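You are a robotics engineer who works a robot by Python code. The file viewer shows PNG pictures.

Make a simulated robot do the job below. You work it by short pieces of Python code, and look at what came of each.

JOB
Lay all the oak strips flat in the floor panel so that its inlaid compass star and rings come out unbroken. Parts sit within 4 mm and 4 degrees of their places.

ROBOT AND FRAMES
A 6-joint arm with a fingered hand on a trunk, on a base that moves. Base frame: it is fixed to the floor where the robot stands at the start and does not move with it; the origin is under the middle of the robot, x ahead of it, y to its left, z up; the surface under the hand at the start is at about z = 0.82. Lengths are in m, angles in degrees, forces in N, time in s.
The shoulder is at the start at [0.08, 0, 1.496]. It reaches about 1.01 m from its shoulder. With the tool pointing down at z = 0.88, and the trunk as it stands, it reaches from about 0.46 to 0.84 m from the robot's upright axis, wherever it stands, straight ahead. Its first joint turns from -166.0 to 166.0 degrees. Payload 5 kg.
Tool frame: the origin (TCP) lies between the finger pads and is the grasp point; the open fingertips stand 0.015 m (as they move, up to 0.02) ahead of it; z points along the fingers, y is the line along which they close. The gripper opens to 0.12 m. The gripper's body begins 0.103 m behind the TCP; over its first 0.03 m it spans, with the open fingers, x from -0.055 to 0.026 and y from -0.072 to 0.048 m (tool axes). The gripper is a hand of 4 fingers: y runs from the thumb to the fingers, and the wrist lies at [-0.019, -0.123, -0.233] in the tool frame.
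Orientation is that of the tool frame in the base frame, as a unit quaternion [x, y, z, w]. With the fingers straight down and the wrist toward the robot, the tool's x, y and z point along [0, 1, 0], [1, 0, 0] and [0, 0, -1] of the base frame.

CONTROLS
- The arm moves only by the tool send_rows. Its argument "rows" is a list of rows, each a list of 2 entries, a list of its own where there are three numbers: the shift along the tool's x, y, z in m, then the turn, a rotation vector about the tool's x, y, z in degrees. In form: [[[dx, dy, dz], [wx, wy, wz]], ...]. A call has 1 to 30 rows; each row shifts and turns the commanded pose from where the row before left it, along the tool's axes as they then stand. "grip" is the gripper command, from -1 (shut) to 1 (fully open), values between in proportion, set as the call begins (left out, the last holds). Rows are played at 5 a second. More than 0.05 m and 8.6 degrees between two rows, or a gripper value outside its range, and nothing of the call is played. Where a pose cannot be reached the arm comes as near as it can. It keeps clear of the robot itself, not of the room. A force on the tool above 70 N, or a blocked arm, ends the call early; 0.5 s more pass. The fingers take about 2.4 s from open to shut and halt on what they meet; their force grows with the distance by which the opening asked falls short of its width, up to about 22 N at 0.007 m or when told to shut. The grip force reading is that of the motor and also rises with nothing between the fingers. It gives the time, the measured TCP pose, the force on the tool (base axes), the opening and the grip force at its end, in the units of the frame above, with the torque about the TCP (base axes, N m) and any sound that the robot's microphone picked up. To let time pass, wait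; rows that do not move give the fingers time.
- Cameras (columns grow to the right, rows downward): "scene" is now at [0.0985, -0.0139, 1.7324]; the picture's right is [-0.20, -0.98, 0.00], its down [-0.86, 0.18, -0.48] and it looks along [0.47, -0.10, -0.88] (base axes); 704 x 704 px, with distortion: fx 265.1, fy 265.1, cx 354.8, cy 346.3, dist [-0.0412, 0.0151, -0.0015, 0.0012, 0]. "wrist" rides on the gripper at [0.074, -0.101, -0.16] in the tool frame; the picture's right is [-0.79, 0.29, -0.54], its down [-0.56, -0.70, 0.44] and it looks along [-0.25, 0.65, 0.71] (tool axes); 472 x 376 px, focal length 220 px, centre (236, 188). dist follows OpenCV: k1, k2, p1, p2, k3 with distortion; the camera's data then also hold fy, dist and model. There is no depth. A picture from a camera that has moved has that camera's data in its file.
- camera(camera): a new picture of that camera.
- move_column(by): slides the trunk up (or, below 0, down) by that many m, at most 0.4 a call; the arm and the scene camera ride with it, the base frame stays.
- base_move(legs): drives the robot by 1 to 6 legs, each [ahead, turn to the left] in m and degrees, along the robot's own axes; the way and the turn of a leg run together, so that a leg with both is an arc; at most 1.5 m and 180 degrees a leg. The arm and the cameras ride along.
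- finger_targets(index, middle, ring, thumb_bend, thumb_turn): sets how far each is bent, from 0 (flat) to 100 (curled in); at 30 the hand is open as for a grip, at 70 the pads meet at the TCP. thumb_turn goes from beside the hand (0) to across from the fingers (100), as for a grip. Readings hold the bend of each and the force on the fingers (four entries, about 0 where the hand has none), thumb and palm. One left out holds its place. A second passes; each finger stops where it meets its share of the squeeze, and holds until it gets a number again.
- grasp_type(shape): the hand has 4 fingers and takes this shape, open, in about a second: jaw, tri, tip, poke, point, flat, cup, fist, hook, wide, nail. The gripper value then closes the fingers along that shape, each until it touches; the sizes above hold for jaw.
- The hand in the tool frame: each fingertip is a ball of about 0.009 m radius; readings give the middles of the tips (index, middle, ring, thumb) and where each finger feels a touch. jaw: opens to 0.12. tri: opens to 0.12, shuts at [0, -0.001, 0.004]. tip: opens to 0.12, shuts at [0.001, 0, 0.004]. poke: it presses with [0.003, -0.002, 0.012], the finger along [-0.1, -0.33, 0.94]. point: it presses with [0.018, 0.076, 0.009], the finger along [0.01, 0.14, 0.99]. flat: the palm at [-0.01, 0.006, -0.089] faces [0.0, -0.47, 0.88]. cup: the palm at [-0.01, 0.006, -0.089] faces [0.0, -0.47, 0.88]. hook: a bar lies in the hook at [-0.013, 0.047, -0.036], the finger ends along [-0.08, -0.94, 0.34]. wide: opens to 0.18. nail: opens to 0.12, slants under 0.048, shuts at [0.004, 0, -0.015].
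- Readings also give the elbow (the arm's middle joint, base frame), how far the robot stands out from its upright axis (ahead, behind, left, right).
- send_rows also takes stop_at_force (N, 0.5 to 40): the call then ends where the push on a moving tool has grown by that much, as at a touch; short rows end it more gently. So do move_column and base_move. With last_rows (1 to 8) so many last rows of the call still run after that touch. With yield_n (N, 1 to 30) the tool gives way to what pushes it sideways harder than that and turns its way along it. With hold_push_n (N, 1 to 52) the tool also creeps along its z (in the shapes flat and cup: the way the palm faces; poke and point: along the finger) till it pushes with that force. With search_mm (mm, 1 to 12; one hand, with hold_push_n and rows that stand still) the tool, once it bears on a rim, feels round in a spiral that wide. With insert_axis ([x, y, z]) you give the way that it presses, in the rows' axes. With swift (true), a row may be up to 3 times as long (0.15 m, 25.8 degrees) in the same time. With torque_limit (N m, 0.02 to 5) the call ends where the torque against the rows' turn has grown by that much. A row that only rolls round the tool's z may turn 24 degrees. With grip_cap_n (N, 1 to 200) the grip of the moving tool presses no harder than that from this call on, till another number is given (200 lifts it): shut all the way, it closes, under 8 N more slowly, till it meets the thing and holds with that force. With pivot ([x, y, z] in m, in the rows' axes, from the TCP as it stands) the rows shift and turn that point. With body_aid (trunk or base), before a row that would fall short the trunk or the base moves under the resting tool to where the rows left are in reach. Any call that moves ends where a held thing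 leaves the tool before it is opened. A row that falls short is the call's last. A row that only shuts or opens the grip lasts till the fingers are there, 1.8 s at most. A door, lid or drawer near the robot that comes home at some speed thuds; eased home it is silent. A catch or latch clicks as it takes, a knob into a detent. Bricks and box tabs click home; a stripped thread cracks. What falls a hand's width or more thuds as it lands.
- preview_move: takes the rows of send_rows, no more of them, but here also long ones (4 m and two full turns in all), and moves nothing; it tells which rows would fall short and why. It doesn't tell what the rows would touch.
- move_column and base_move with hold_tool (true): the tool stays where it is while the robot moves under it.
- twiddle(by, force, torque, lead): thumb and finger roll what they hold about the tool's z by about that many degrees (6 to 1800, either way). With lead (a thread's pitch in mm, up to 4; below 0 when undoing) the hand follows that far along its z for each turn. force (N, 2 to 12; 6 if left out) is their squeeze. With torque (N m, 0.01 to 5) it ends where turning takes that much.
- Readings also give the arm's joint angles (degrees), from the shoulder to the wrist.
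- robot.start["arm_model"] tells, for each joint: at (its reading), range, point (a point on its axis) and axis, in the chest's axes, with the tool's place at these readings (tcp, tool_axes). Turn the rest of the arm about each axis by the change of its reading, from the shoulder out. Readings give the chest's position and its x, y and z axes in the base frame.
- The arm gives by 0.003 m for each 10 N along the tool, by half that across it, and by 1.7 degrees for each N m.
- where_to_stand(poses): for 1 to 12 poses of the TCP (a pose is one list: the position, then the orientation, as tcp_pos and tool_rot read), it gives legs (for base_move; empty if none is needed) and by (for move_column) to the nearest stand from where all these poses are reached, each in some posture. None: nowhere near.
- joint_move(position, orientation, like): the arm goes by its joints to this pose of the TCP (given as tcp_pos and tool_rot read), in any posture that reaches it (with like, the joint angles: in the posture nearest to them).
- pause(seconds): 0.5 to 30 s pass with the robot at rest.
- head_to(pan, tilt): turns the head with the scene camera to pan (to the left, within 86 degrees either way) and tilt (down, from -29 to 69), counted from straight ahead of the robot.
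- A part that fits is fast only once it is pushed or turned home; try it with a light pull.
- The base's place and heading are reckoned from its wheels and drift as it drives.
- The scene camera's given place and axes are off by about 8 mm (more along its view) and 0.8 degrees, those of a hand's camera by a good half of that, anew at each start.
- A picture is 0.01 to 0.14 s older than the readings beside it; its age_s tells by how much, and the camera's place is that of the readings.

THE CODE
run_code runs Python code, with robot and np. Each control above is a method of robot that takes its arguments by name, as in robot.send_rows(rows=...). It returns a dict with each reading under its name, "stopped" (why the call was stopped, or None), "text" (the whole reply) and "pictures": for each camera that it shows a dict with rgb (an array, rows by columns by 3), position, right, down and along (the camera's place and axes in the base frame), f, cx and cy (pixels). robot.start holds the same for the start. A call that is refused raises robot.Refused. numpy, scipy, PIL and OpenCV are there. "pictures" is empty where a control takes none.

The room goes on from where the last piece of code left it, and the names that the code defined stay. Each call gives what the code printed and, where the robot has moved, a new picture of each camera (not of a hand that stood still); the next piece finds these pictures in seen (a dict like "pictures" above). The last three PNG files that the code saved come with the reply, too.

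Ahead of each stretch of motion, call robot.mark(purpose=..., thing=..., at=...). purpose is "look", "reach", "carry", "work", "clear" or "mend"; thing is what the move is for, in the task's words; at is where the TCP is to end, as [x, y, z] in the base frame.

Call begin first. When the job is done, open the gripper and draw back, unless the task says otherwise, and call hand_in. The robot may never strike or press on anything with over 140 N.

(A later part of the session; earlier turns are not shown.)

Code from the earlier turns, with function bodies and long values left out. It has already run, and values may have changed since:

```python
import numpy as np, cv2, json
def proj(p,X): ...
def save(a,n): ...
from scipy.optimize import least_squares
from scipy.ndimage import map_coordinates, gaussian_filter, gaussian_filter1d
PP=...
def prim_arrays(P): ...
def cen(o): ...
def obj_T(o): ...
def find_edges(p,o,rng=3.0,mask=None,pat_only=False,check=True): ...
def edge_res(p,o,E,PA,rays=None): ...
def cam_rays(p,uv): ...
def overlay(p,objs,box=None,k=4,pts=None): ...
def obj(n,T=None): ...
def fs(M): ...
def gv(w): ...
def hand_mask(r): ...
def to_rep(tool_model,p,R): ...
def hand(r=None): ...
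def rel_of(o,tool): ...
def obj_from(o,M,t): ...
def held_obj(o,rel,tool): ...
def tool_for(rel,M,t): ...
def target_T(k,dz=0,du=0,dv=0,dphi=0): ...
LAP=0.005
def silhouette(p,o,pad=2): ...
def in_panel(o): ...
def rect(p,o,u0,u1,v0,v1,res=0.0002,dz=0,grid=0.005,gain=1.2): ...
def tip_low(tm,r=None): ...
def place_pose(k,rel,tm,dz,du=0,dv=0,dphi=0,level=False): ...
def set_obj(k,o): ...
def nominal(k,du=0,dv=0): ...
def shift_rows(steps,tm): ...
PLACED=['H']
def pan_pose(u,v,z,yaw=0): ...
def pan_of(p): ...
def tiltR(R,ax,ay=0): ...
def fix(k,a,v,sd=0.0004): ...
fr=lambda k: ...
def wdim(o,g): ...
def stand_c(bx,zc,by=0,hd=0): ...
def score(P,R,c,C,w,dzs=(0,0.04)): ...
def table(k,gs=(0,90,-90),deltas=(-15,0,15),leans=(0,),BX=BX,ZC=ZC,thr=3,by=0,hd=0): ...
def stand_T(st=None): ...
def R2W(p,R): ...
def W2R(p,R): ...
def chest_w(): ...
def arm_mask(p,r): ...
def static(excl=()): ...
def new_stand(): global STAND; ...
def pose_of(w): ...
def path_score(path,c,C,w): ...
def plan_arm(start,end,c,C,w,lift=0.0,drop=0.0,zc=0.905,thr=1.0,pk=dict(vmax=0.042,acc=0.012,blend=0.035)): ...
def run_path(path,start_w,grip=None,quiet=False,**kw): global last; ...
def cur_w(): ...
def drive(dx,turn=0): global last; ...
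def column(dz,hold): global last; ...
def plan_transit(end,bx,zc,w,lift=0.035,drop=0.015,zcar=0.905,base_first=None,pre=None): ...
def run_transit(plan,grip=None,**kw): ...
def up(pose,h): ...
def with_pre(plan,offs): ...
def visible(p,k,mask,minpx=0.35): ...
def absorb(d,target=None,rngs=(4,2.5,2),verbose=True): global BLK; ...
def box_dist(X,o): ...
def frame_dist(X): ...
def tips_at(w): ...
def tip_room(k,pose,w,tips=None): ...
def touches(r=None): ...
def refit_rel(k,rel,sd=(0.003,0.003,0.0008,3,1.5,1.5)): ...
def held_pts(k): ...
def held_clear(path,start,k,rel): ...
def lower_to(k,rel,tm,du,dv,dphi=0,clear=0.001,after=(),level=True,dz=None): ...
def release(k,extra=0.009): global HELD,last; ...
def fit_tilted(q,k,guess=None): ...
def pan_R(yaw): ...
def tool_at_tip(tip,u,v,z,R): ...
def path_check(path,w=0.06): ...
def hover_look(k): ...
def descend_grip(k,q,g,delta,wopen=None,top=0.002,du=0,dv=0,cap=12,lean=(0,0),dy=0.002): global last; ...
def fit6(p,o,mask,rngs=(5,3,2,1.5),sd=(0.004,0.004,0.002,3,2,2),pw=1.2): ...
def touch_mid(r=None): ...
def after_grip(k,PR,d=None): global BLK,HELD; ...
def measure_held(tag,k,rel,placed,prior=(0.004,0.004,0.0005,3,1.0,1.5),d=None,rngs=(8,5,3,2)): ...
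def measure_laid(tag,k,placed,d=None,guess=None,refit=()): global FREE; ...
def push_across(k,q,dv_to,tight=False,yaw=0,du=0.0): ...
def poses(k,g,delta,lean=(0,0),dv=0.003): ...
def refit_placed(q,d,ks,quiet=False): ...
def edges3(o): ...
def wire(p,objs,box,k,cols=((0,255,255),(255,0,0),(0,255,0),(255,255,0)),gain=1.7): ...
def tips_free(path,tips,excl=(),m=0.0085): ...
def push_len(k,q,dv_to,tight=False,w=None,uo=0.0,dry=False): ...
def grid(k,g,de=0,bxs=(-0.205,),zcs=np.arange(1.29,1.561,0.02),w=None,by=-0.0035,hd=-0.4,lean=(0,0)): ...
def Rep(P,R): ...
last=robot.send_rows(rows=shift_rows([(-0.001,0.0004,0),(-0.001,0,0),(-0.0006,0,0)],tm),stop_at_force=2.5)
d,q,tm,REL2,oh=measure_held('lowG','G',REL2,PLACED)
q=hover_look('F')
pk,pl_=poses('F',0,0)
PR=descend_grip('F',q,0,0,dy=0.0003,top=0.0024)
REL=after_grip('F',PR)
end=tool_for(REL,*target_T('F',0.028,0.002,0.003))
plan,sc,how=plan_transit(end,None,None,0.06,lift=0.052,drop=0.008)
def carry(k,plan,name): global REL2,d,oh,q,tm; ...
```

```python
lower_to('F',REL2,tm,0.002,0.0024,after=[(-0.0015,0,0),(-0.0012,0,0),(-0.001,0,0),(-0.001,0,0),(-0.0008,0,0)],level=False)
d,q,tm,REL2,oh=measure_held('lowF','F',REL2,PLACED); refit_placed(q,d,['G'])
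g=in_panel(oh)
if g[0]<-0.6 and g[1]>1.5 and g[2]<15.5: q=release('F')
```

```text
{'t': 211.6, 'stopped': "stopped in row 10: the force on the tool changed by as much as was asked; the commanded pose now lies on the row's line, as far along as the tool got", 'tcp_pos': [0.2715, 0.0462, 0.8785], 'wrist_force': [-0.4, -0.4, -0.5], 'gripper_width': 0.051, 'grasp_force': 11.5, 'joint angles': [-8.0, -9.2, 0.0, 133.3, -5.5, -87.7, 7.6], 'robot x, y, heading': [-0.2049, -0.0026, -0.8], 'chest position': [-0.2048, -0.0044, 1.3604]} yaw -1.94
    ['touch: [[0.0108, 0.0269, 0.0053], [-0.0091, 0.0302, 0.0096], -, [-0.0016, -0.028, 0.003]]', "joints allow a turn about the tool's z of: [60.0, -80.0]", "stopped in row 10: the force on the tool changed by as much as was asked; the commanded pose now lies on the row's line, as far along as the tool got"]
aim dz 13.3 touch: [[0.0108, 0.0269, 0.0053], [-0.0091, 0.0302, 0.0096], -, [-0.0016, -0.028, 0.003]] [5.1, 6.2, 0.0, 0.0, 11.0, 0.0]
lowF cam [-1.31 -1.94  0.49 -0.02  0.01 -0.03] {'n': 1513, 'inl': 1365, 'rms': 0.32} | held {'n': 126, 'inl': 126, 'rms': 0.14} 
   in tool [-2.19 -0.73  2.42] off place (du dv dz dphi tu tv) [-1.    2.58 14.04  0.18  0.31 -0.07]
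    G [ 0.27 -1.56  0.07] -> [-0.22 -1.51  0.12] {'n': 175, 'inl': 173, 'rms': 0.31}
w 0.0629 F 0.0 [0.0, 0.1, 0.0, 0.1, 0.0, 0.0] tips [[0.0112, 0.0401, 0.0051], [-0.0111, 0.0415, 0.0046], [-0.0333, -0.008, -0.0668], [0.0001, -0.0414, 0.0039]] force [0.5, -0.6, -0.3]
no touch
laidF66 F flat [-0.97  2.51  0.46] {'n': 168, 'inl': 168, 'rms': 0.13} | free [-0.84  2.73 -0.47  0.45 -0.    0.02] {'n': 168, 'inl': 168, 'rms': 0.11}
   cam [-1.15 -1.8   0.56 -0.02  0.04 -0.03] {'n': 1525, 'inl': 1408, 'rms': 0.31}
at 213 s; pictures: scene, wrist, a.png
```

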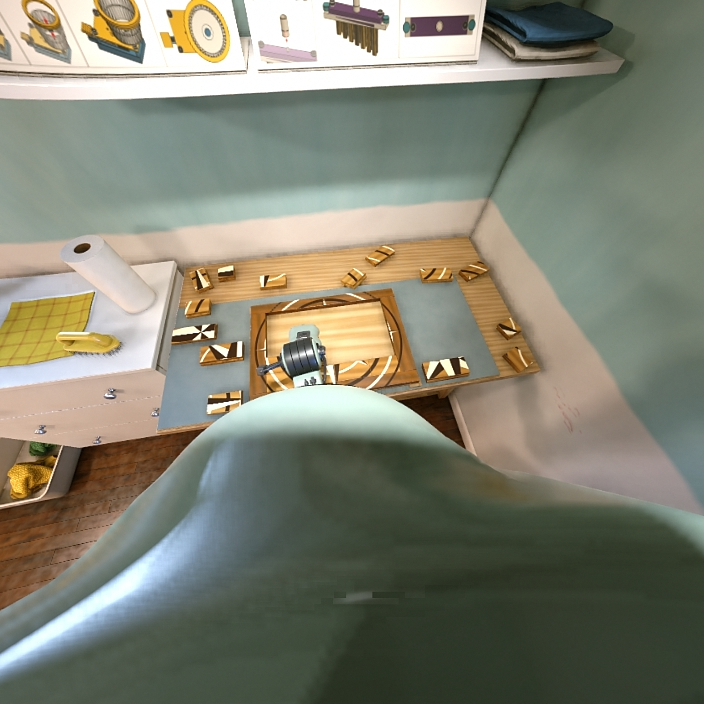

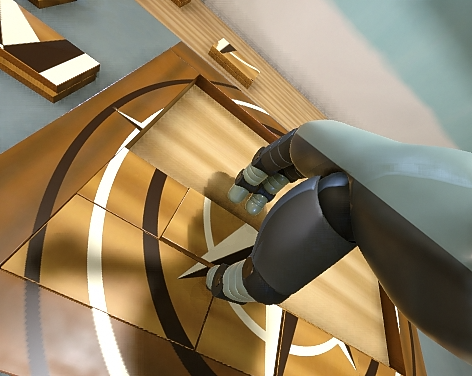

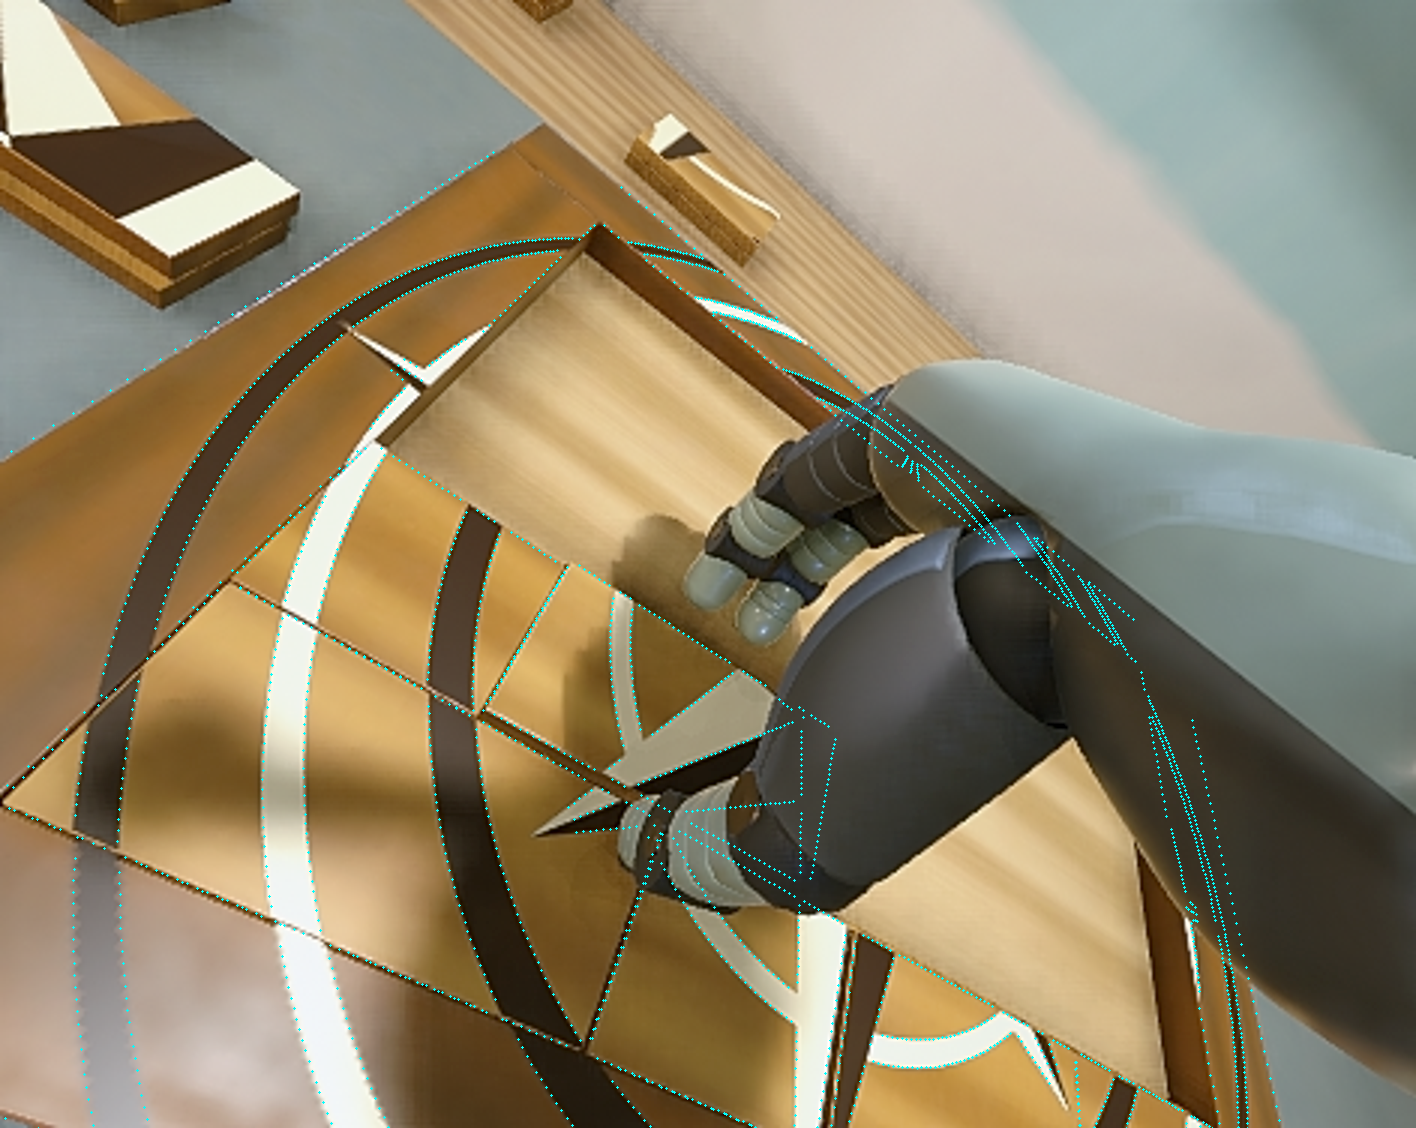

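```python
q=push_across('F',q,-0.0014,tight=True,du=-0.001)
pk,pl_=poses('C',-90,0)
plan,sc,how=plan_transit(up(pk,0.04),-0.105,1.41,0.104,lift=0.035,drop=0.0)
def pinfo(plan): return [(s[0],len(s[1]) if s[0]=='arm' else round(float(s[1]),3) if s[0]!='arm2' else '') for s in plan]
print(sc,how,pinfo(plan))
```

```text
{'t': 215.2, 'stopped': None, 'tcp_pos': [0.2618, 0.0446, 0.873], 'wrist_force': [2.9, 0.1, -0.1], 'gripper_width': 0.0641, 'grasp_force': 0.1, 'joint angles': [-6.8, -5.5, 0.0, 131.6, -3.8, -96.9, 6.2], 'robot x, y, heading': [-0.2049, -0.0026, -0.8], 'chest position': [-0.2045, -0.0041, 1.3604]} yaw -1.38
    ['touch: [[0.0119, 0.035, 0.0086], [-0.0104, 0.0351, 0.009], -, -]', "joints allow a turn about the tool's z of: [50.0, -70.0]"]
touch: [[0.0119, 0.035, 0.0086], [-0.0104, 0.0351, 0.009], -, -] [1.3, 1.3, 0.1, 0.1, 0.0, 0.0]
pushF F flat [-0.96 -0.98  0.09] {'n': 150, 'inl': 150, 'rms': 0.17} | free [-0.76 -0.7  -0.4  -0.04 -0.43 -0.81] {'n': 151, 'inl': 150, 'rms': 0.15}
   cam [-2.88 -3.02 -0.4   0.06  0.13 -0.14] {'n': 1601, 'inl': 1479, 'rms': 0.31}
arm error [0.2 0.1 0. ]
12.672064763631369 (1, 0, ('col', 'base'), (0, 0, 0.5), (0, 0, 0.5), array([0.453, 0.405, 0.894]), 91) [('arm', 16), ('col', 0.05), ('base', 0.098), ('arm2', '')]
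at 215 s; pictures: scene, wrist, a.png
```

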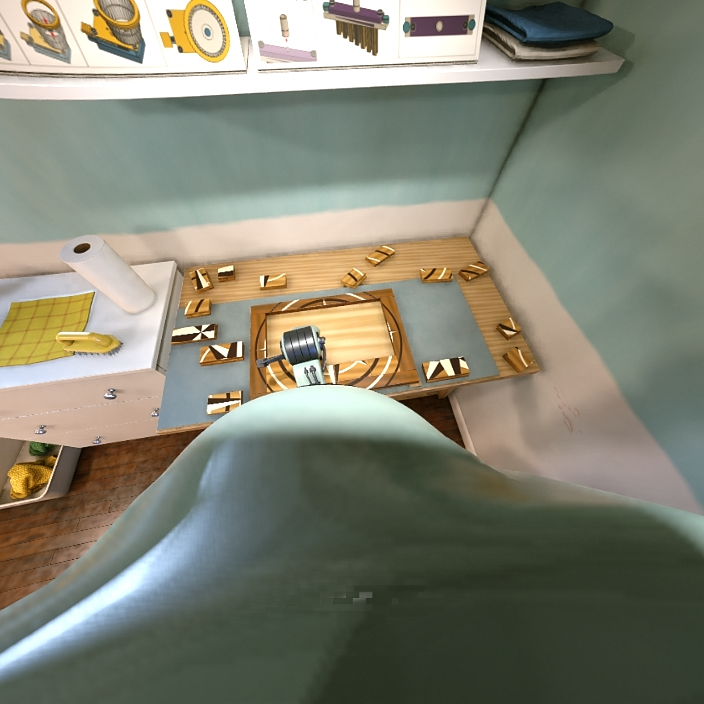

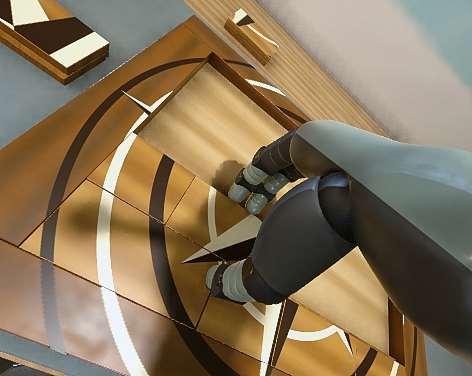

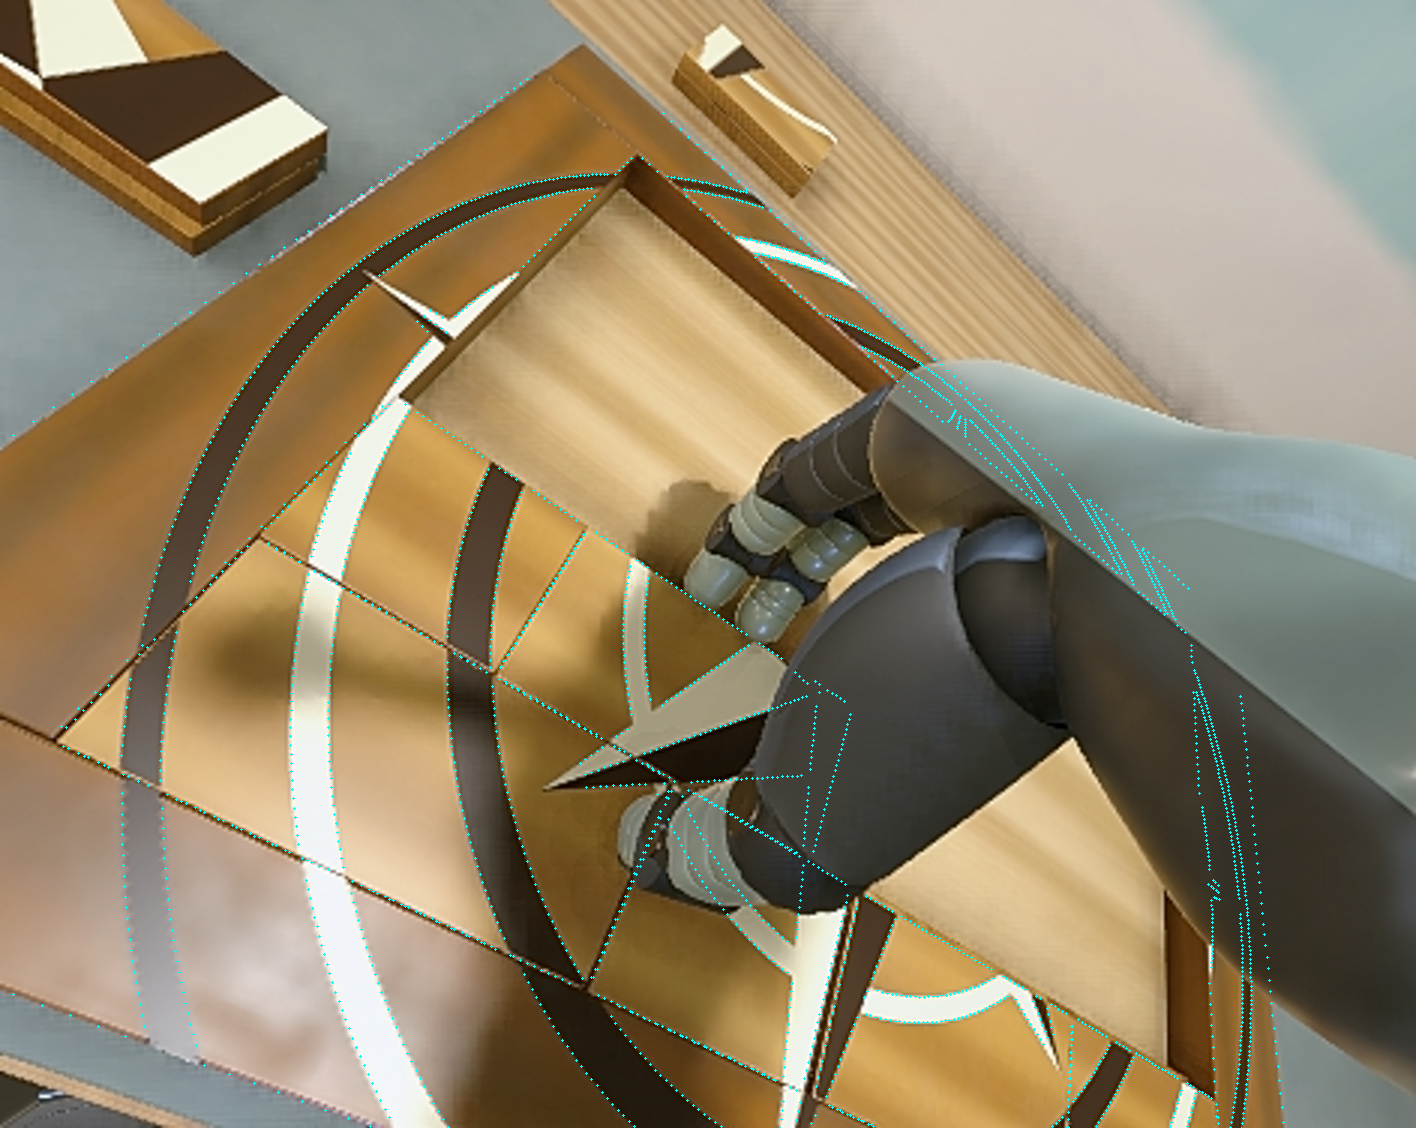

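```python
robot.mark(purpose='reach',thing='oak strip (second row, right end)',at=Rep(*pk))
run_transit(with_pre(plan,[(0.003,0,0.001)]),grip=gv(0.104))
q=hover_look('C'); print(tip_room('C',poses('C',-90,0)[0],0.104))
```

```text
{'t': 220.3, 'stopped': None, 'tcp_pos': [0.4525, 0.4038, 0.8944], 'wrist_force': [0.2, -0.1, 0.4], 'gripper_width': 0.1042, 'grasp_force': 0.1, 'joint angles': [-26.1, 46.8, 0.0, 44.1, 34.4, -76.5, -69.3], 'robot x, y, heading': [-0.2049, -0.0026, -0.8], 'chest position': [-0.2055, -0.0045, 1.4111]} yaw 90.92
{'t': 222.1, 'stopped': None, 'tcp_pos': [0.5487, 0.4032, 0.8936], 'wrist_force': [0.1, 0.0, 1.1], 'gripper_width': 0.1042, 'grasp_force': 0.0, 'joint angles': [-26.1, 46.7, 0.0, 44.2, 34.4, -76.7, -69.7], 'robot x, y, heading': [-0.1059, -0.004, -0.5], 'chest position': [-0.1072, -0.0037, 1.4101]} yaw 91.60
st9 drift [1.68 1.14 0.2 ] {'n': 3240, 'inl': 3051, 'rms': 0.24} base [-0.1055 -0.0041  1.4101] hd -0.25
{'t': 222.7, 'stopped': None, 'tcp_pos': [0.5508, 0.404, 0.8941], 'wrist_force': [-0.7, 0.3, -0.3], 'gripper_width': 0.1042, 'grasp_force': 0.0, 'joint angles': [-26.1, 46.4, 0.0, 45.0, 34.0, -76.4, -69.3], 'robot x, y, heading': [-0.1059, -0.004, -0.5], 'chest position': [-0.1067, -0.0037, 1.4101]} yaw 91.15
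    ["joints allow a turn about the tool's z of: [140.0, -10.0]"]
cam [ 2.7  2.8 -0.8] {'C': (184, 0.11, [0.1, -0.1, -0.0]), 'A': (141, 0.19, [0.1, -0.0, -0.0]), 'D': (333, 0.24, [-0.1, 0.1, 0.0])}
('C',) x=0.5519 y=0.4075 phi=181.3007 u0=0.1182 u1=0.1995 v0=-0.0851 v1=-0.0290 dz=0.0003 tu=-0.3120 tv=-0.0044
{'C': [10.4, 10.4, 11.9]}
at 223 s; pictures: scene, wrist, a.png
```

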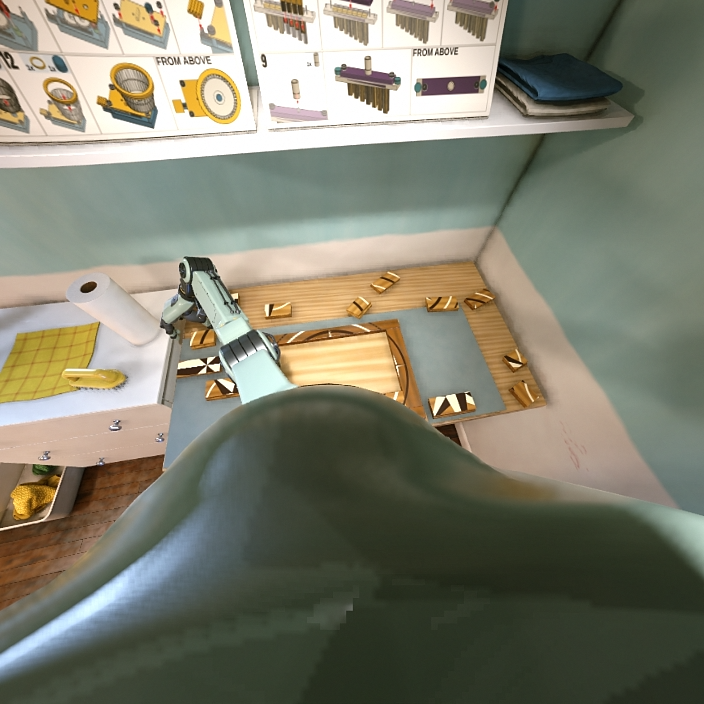

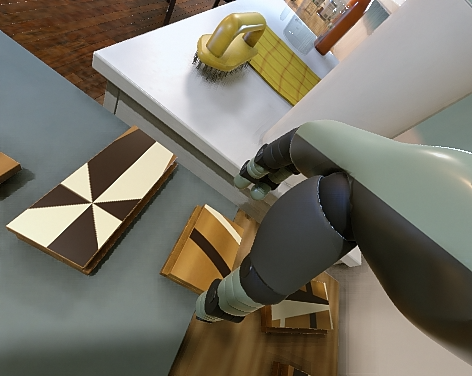

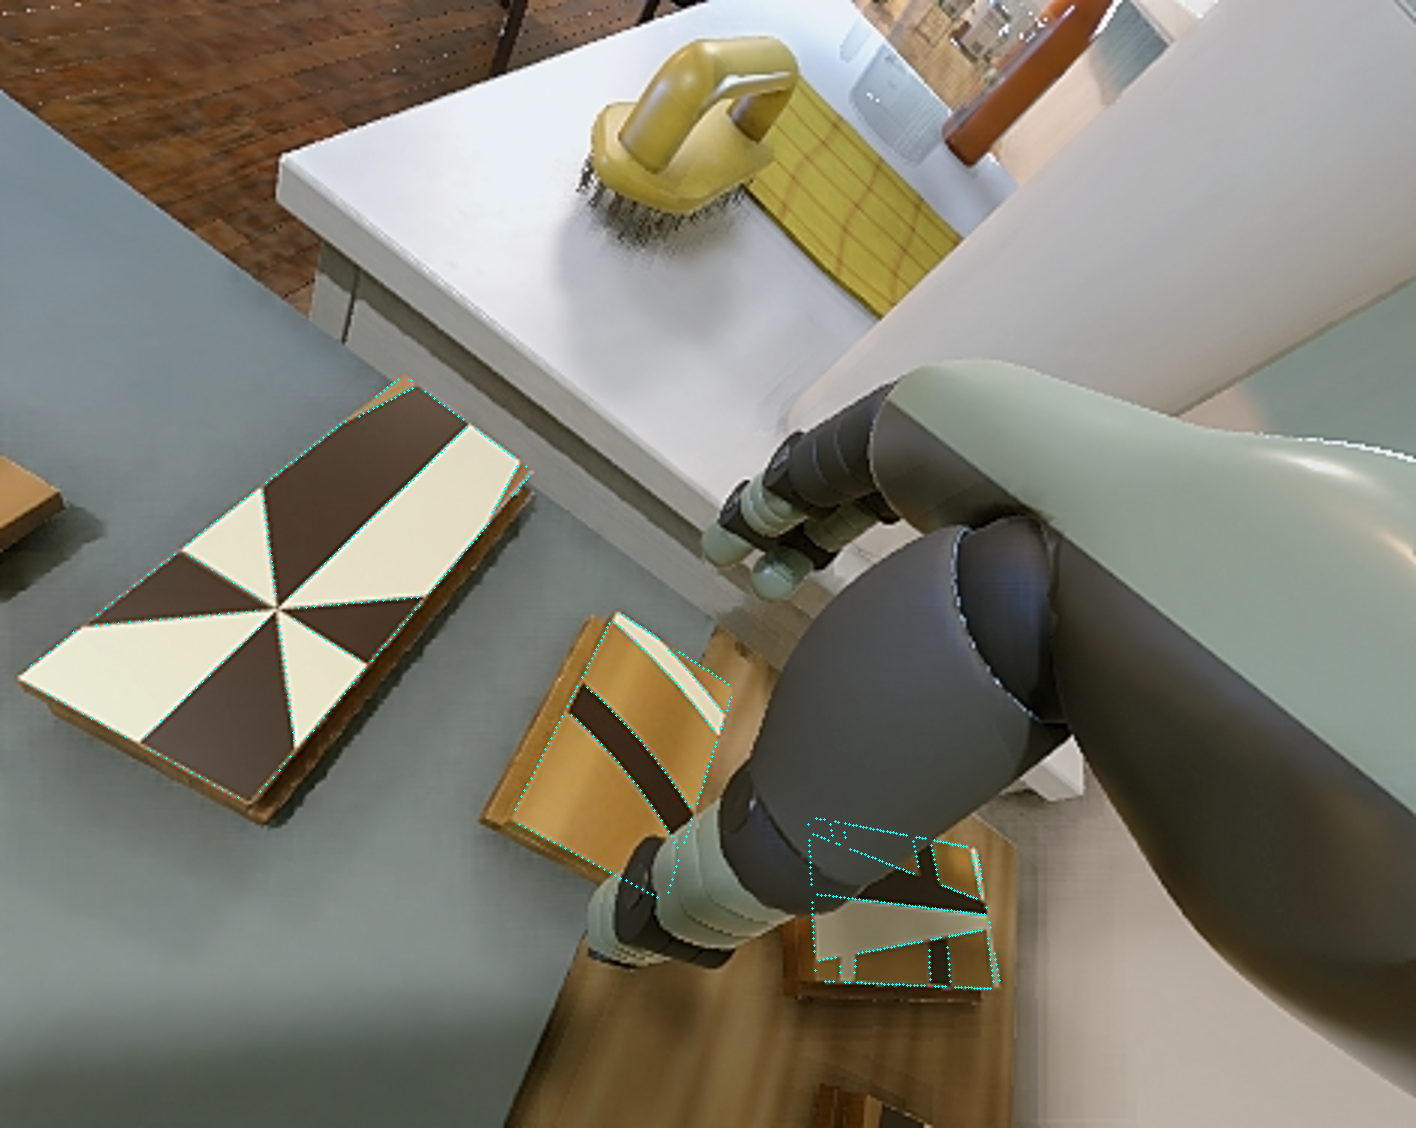

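```python
PR=descend_grip('C',q,-90,0,dv=0.0025); REL=after_grip('C',PR)
end=tool_for(REL,*target_T('C',0.028,-0.002,0.003))
plan,sc,how=plan_transit(end,None,None,0.085,lift=0.055,drop=0.008); print(sc,how,len(plan[0][1]),held_clear(plan[0][1],plan[0][2],'C',REL))
c,C=chest_w(); print(path_score(plan[0][1],c,C,0.085).round(0))
```

```text
w 0.0769 F 11.9 [3.8, 4.8, 0.0, 0.1, 8.7, 0.1] tips [[0.0109, 0.0459, 0.0052], [-0.0113, 0.0462, 0.0053], [-0.0329, -0.0093, -0.0679], [0.0002, -0.0491, 0.0041]] force [0.3, -0.5, -0.2]
touch: [[0.0115, 0.04, 0.0053], [-0.011, 0.0397, 0.005], -, [-0.0005, -0.0424, 0.0042]]
arm error [ 1.3 -0.9 -0.5] {'n': 504, 'inl': 472, 'rms': 0.25} | strip moved [0.2 0.  0. ] 0.3 [-0.2  0. ] {'n': 89, 'inl': 84, 'rms': 0.11} in tool [-1.37 -1.03  1.45]
6.019833375015814 (0, 0, 0.5) 28 [48. 48. 54. 49. 42. 40. 40. 26. 25. 24. 24. 24. 23. 23. 29. 36. 42. 32. 24. 21. 24. 29. 37. 30. 25. 22. 16. 10.]
[10. 12. 18. 25. 30. 33. 33. 33. 33. 33. 33. 30. 27. 24. 21. 17. 14. 11.  9.  7.  6.  6.  6.  7.  9. 10.  9. 10.]
at 227 s; pictures: scene, wrist, a.png
```

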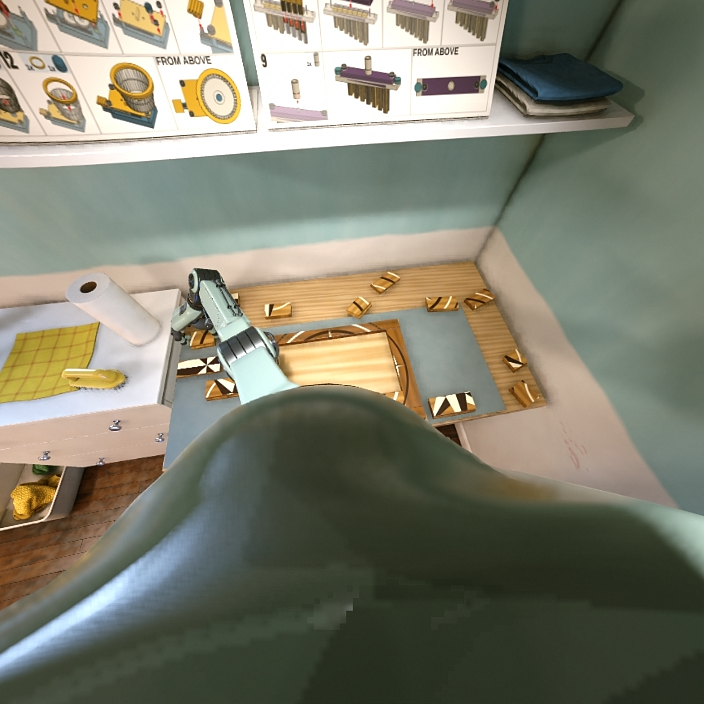

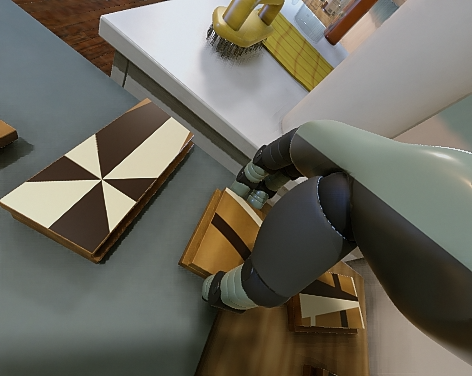

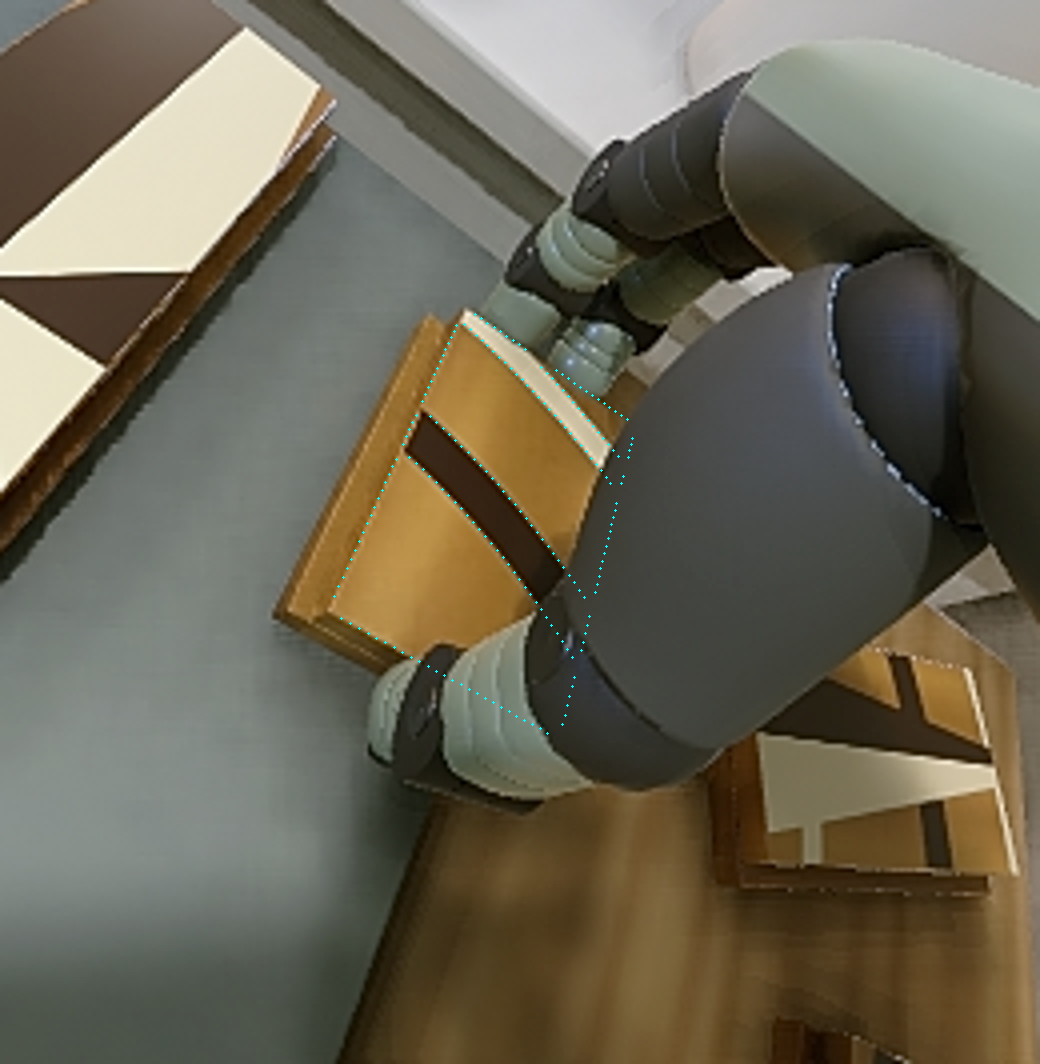

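```python
carry('C',plan,'oak strip (second row, right end)')
```

```text
{'t': 233.0, 'stopped': None, 'tcp_pos': [0.2599, -0.1909, 0.8889], 'wrist_force': [0.1, -0.9, -1.0], 'gripper_width': 0.0751, 'grasp_force': 11.5, 'joint angles': [12.9, -11.5, 0.0, 128.3, -37.2, -104.9, 64.2], 'robot x, y, heading': [-0.1059, -0.004, -0.5], 'chest position': [-0.1046, -0.0047, 1.4105]} yaw -91.49
    ['touch: [[0.0118, 0.039, 0.0044], [-0.0114, 0.0393, 0.0051], -, [-0.0007, -0.0414, 0.003]]', "joints allow a turn about the tool's z of: [10.0, -10.0]"]
hovC cam [-3.78 -0.82  0.17  0.3  -0.01 -0.03] {'n': 367, 'inl': 350, 'rms': 0.18} | held {'n': 55, 'inl': 55, 'rms': 0.17} 
   in tool [ 1.08 -0.32  1.4 ] off place (du dv dz dphi tu tv) [-0.47 -1.61 25.9   0.54 -0.54 -0.11]
at 233 s; pictures: scene, wrist, a.png
```

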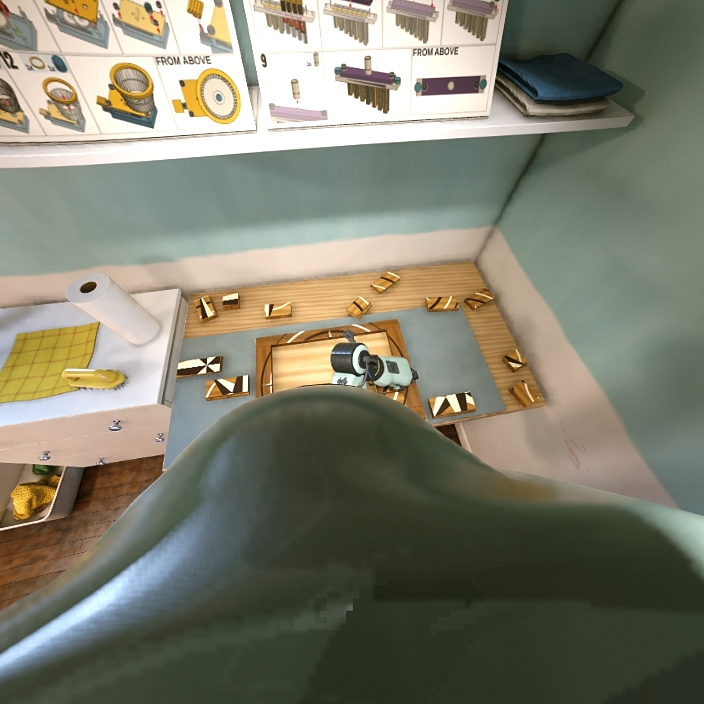

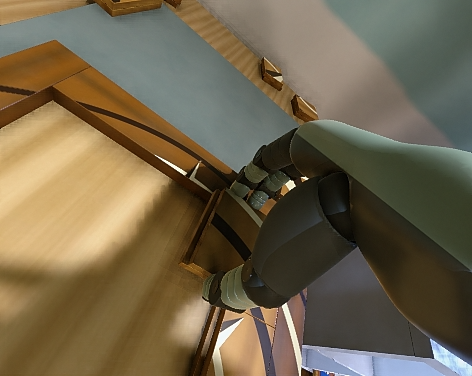

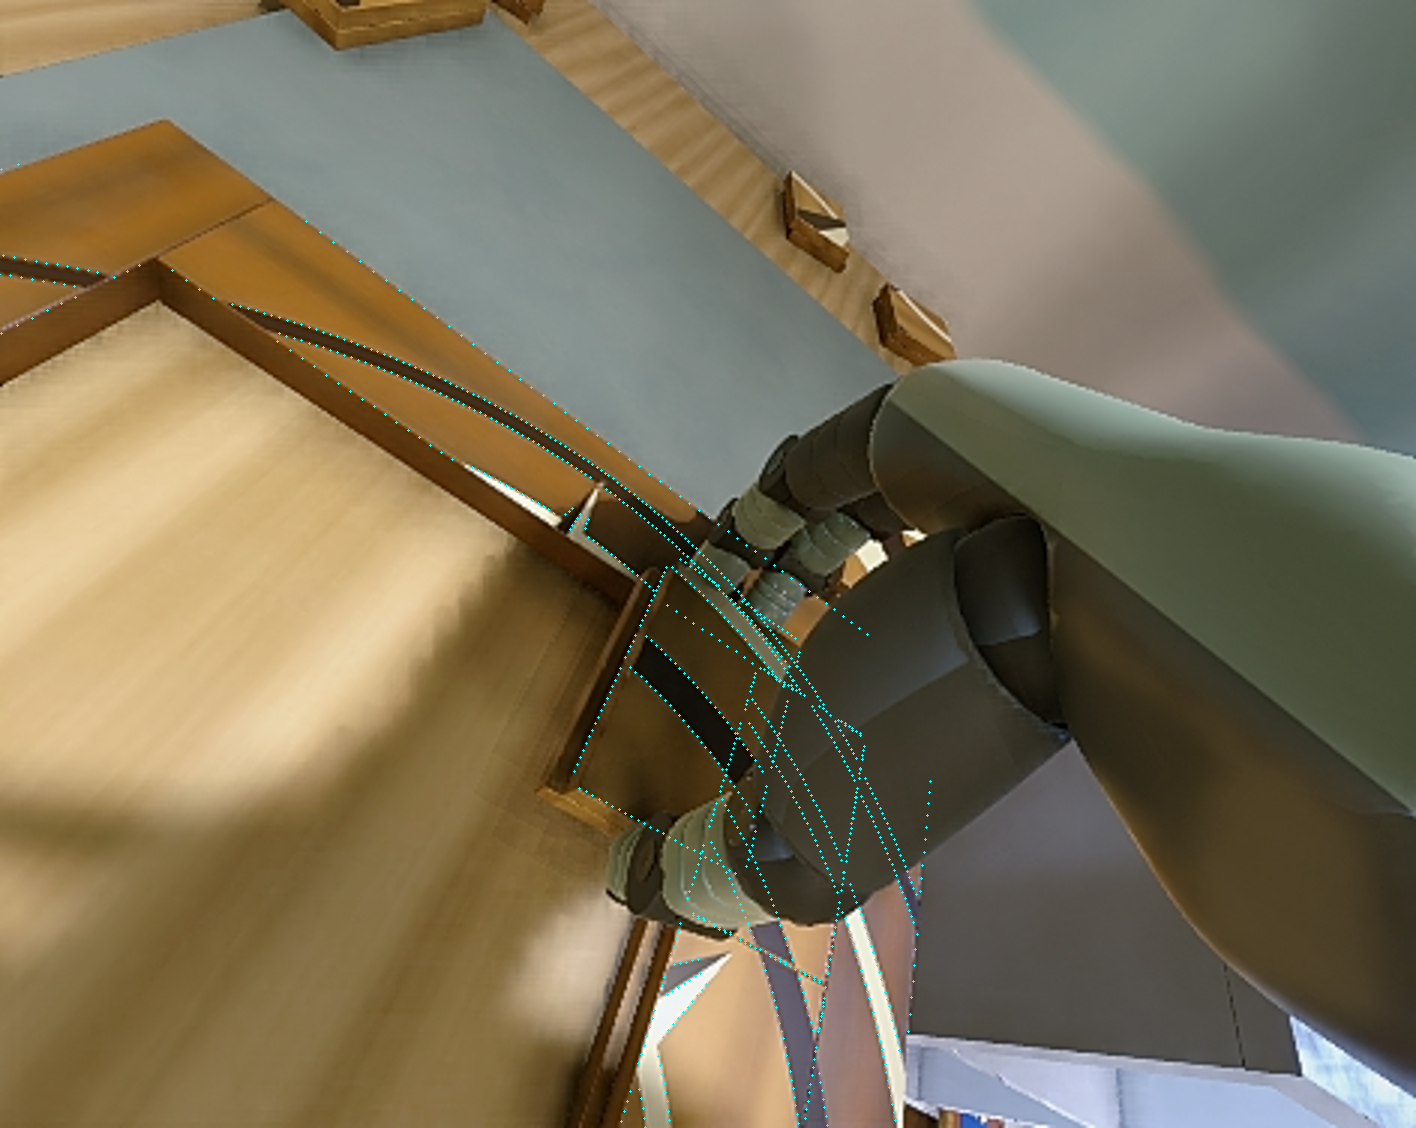

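```python
lower_to('C',REL2,tm,-0.0022,0.0026,after=[(0.0012,0,0),(0.001,0,0),(0.001,0,0),(0.0008,0,0),(0.0006,0,0)],level=False)
d,q,tm,REL2,oh=measure_held('lowC','C',REL2,PLACED)
save(wire(q,[oh,obj('K'),obj('H')],(170,260,160,330),6),'b.png')
g=in_panel(oh)
if g[0]>-0.2 and g[1]>1.8 and g[2]<15.8: q=release('C')
```

```text
{'t': 235.2, 'stopped': None, 'tcp_pos': [0.2637, -0.1921, 0.8797], 'wrist_force': [-1.0, -0.4, -1.1], 'gripper_width': 0.0759, 'grasp_force': 11.9, 'joint angles': [12.9, -11.0, 0.0, 126.2, -37.2, -104.2, 65.9], 'robot x, y, heading': [-0.1059, -0.004, -0.5], 'chest position': [-0.1047, -0.0047, 1.4105]} yaw -92.52
    ['touch: [[0.0107, 0.0391, 0.0052], [-0.0114, 0.039, 0.0046], -, [-0.0001, -0.042, 0.0038]]', "joints allow a turn about the tool's z of: [10.0, -10.0]"]
aim dz 14.9 touch: [[0.0107, 0.0391, 0.0052], [-0.0114, 0.039, 0.0046], -, [-0.0001, -0.042, 0.0038]] [5.0, 6.1, 0.0, 0.0, 11.0, 0.1]
lowC cam [-5.76 -0.54  0.75  0.28 -0.03  0.12] {'n': 359, 'inl': 342, 'rms': 0.18} | held {'n': 52, 'inl': 52, 'rms': 0.11} 
   in tool [ 1.03 -0.44  1.39] off place (du dv dz dphi tu tv) [ 0.99  2.36 16.47 -0.59 -0.58 -0.28]
at 235 s; pictures: scene, wrist, b.png
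```

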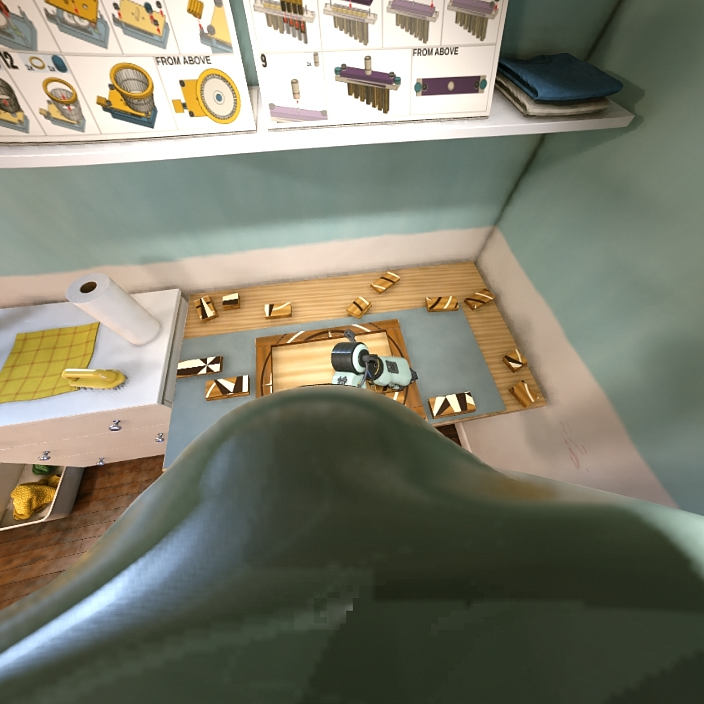

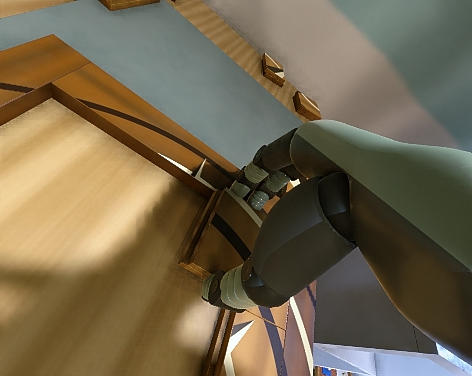

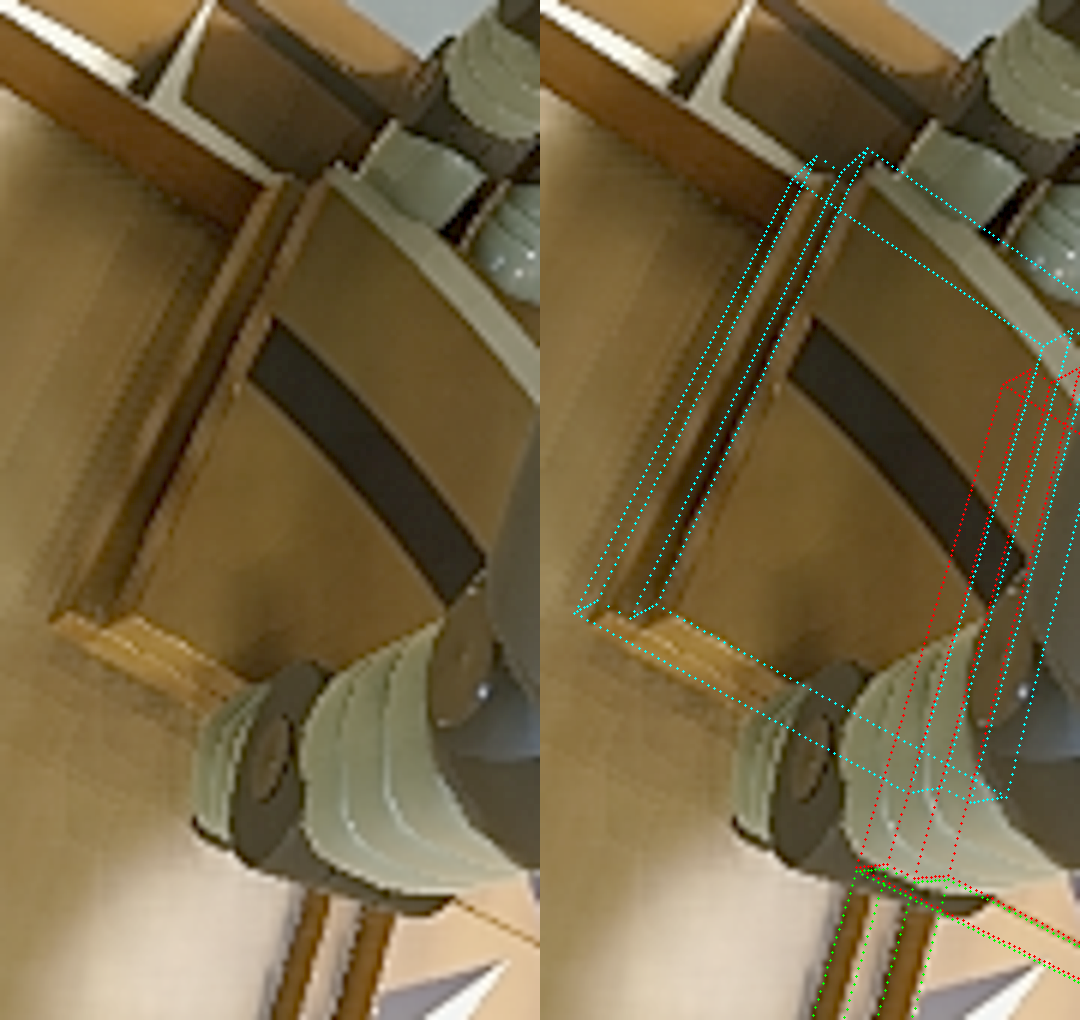

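```python
def solid_edges(p,o,mask,rng=1.5):
    """edge points of the strip's solid outline (all of its edges that face the camera)"""
    M,t=obj_T(o); cl=M.T@(p['position']-t); u0,u1,v0,v1=o['u0'],o['u1'],o['v0'],o['v1']; lp=LAP if o['row']>1 else 0; L=[]
    if cl[1]>v1+lp: L+=[([u0,v1+lp,-0.018],[u1,v1+lp,-0.018])]
    if cl[1]<v0: L+=[([u0,v0,-0.009],[u1,v0,-0.009])]
    else: L+=[([u0,v0,0],[u1,v0,0])]
    if cl[0]<u0: L+=[([u0,v0+LAP,-0.018],[u0,v1+lp,-0.018]),([u1,v0,0],[u1,v1,0])]
    if cl[0]>u1: L+=[([u1,v0+LAP,-0.018],[u1,v1+lp,-0.018]),([u0,v0,0],[u0,v1,0])]
    if cl[1]<v1: L+=[([u0,v1,0],[u1,v1,0])]
    img=gaussian_filter(p['rgb'].astype(float),(0.6,0.6,0)); out=[]
    for A,B in L:
        A,B=np.array(A),np.array(B); n=int(np.linalg.norm(A-B)/0.002)
        for f in np.linspace(0.06,0.94,n):
            X=A+f*(B-A); z=proj(p,(M@X+t)[None])[0]; z2=proj(p,(M@(X+(B-A)*0.01)+t)[None])[0]; tg=(z2-z)/np.linalg.norm(z2-z); nr=np.array([-tg[1],tg[0]])
            if not(3<z[0]<468 and 3<z[1]<372) or mask[int(round(z[1])),int(round(z[0]))]: continue
            ss=np.arange(-rng-0.5,rng+0.51,0.25); P=z+ss[:,None]*nr
            pr=np.stack([map_coordinates(img[...,c],[P[:,1],P[:,0]],order=1) for c in range(3)],1); gr=np.linalg.norm(pr[4:]-pr[:-4],axis=1); i=gr.argmax()
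            if 0<i<len(gr)-1 and gr[i]>6: out.append((X,z+ss[i+2]*nr,nr))
    return out
def fit_solid(p,o,mask,rngs=(2.5,2,1.5,1.5),sd=(0.004,0.004,0.0005,3,1,1.5),pw=1.2,ws=0.6):
    o=dict(o); o.setdefault('ref',cen(o)); PA=prim_arrays(PP); tl=o.get('tilt',(0,0)); x0=np.array([o['x'],o['y'],o['z'],o['phi'],tl[0],tl[1]]); S=np.array(sd); x=np.zeros(6)
    def mko(x):
        v=x0+x*S; oo=dict(o); oo.update(x=v[0],y=v[1],z=v[2],phi=v[3],tilt=(v[4],v[5])); return oo
    for it,rg in enumerate(rngs):
        E=find_edges(p,mko(x),rg,mask); SE=solid_edges(p,mko(x),mask,rg); ry=cam_rays(p,E[:,:2]); SX,SZ,SN=[np.array([s[i] for s in SE]) for i in range(3)]
        def f(x):
            oo=mko(x); M,t=obj_T(oo); return np.r_[edge_res(p,oo,E,PA,ry)*E[:,3],((proj(p,SX@M.T+t)-SZ)*SN).sum(1)*ws,np.tile(x*pw/15,225)]
        r=least_squares(f,x,loss='cauchy',f_scale=0.5); x=r.x; e=r.fun[:len(E)]/E[:,3]; e2=r.fun[len(E):len(E)+len(SE)]/ws
    return mko(x),dict(n=len(E),rms=round(float(np.median(np.abs(e))*1.48),2),ns=len(SE),srms=round(float(np.median(np.abs(e2))*1.48),2))
hm=hand_mask(last)
o2,i2=fit_solid(q,held_obj(obj('C'),REL,tm),hm); r2=rel_of(o2,tm); print(i2,in_panel(o2),((r2[0][:,:2]@cen(o2)+r2[1])*1e3).round(2))
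save(wire(q,[o2,obj('K'),obj('H')],(170,260,160,330),6),'b.png')
```

```text
{'n': 37, 'rms': 0.15, 'ns': 40, 'srms': 0.22} [ 0.07 -0.01 16.48 -0.95 -0.01  0.83] [-1.35 -1.32  1.41]
at 235 s; pictures: b.png
```

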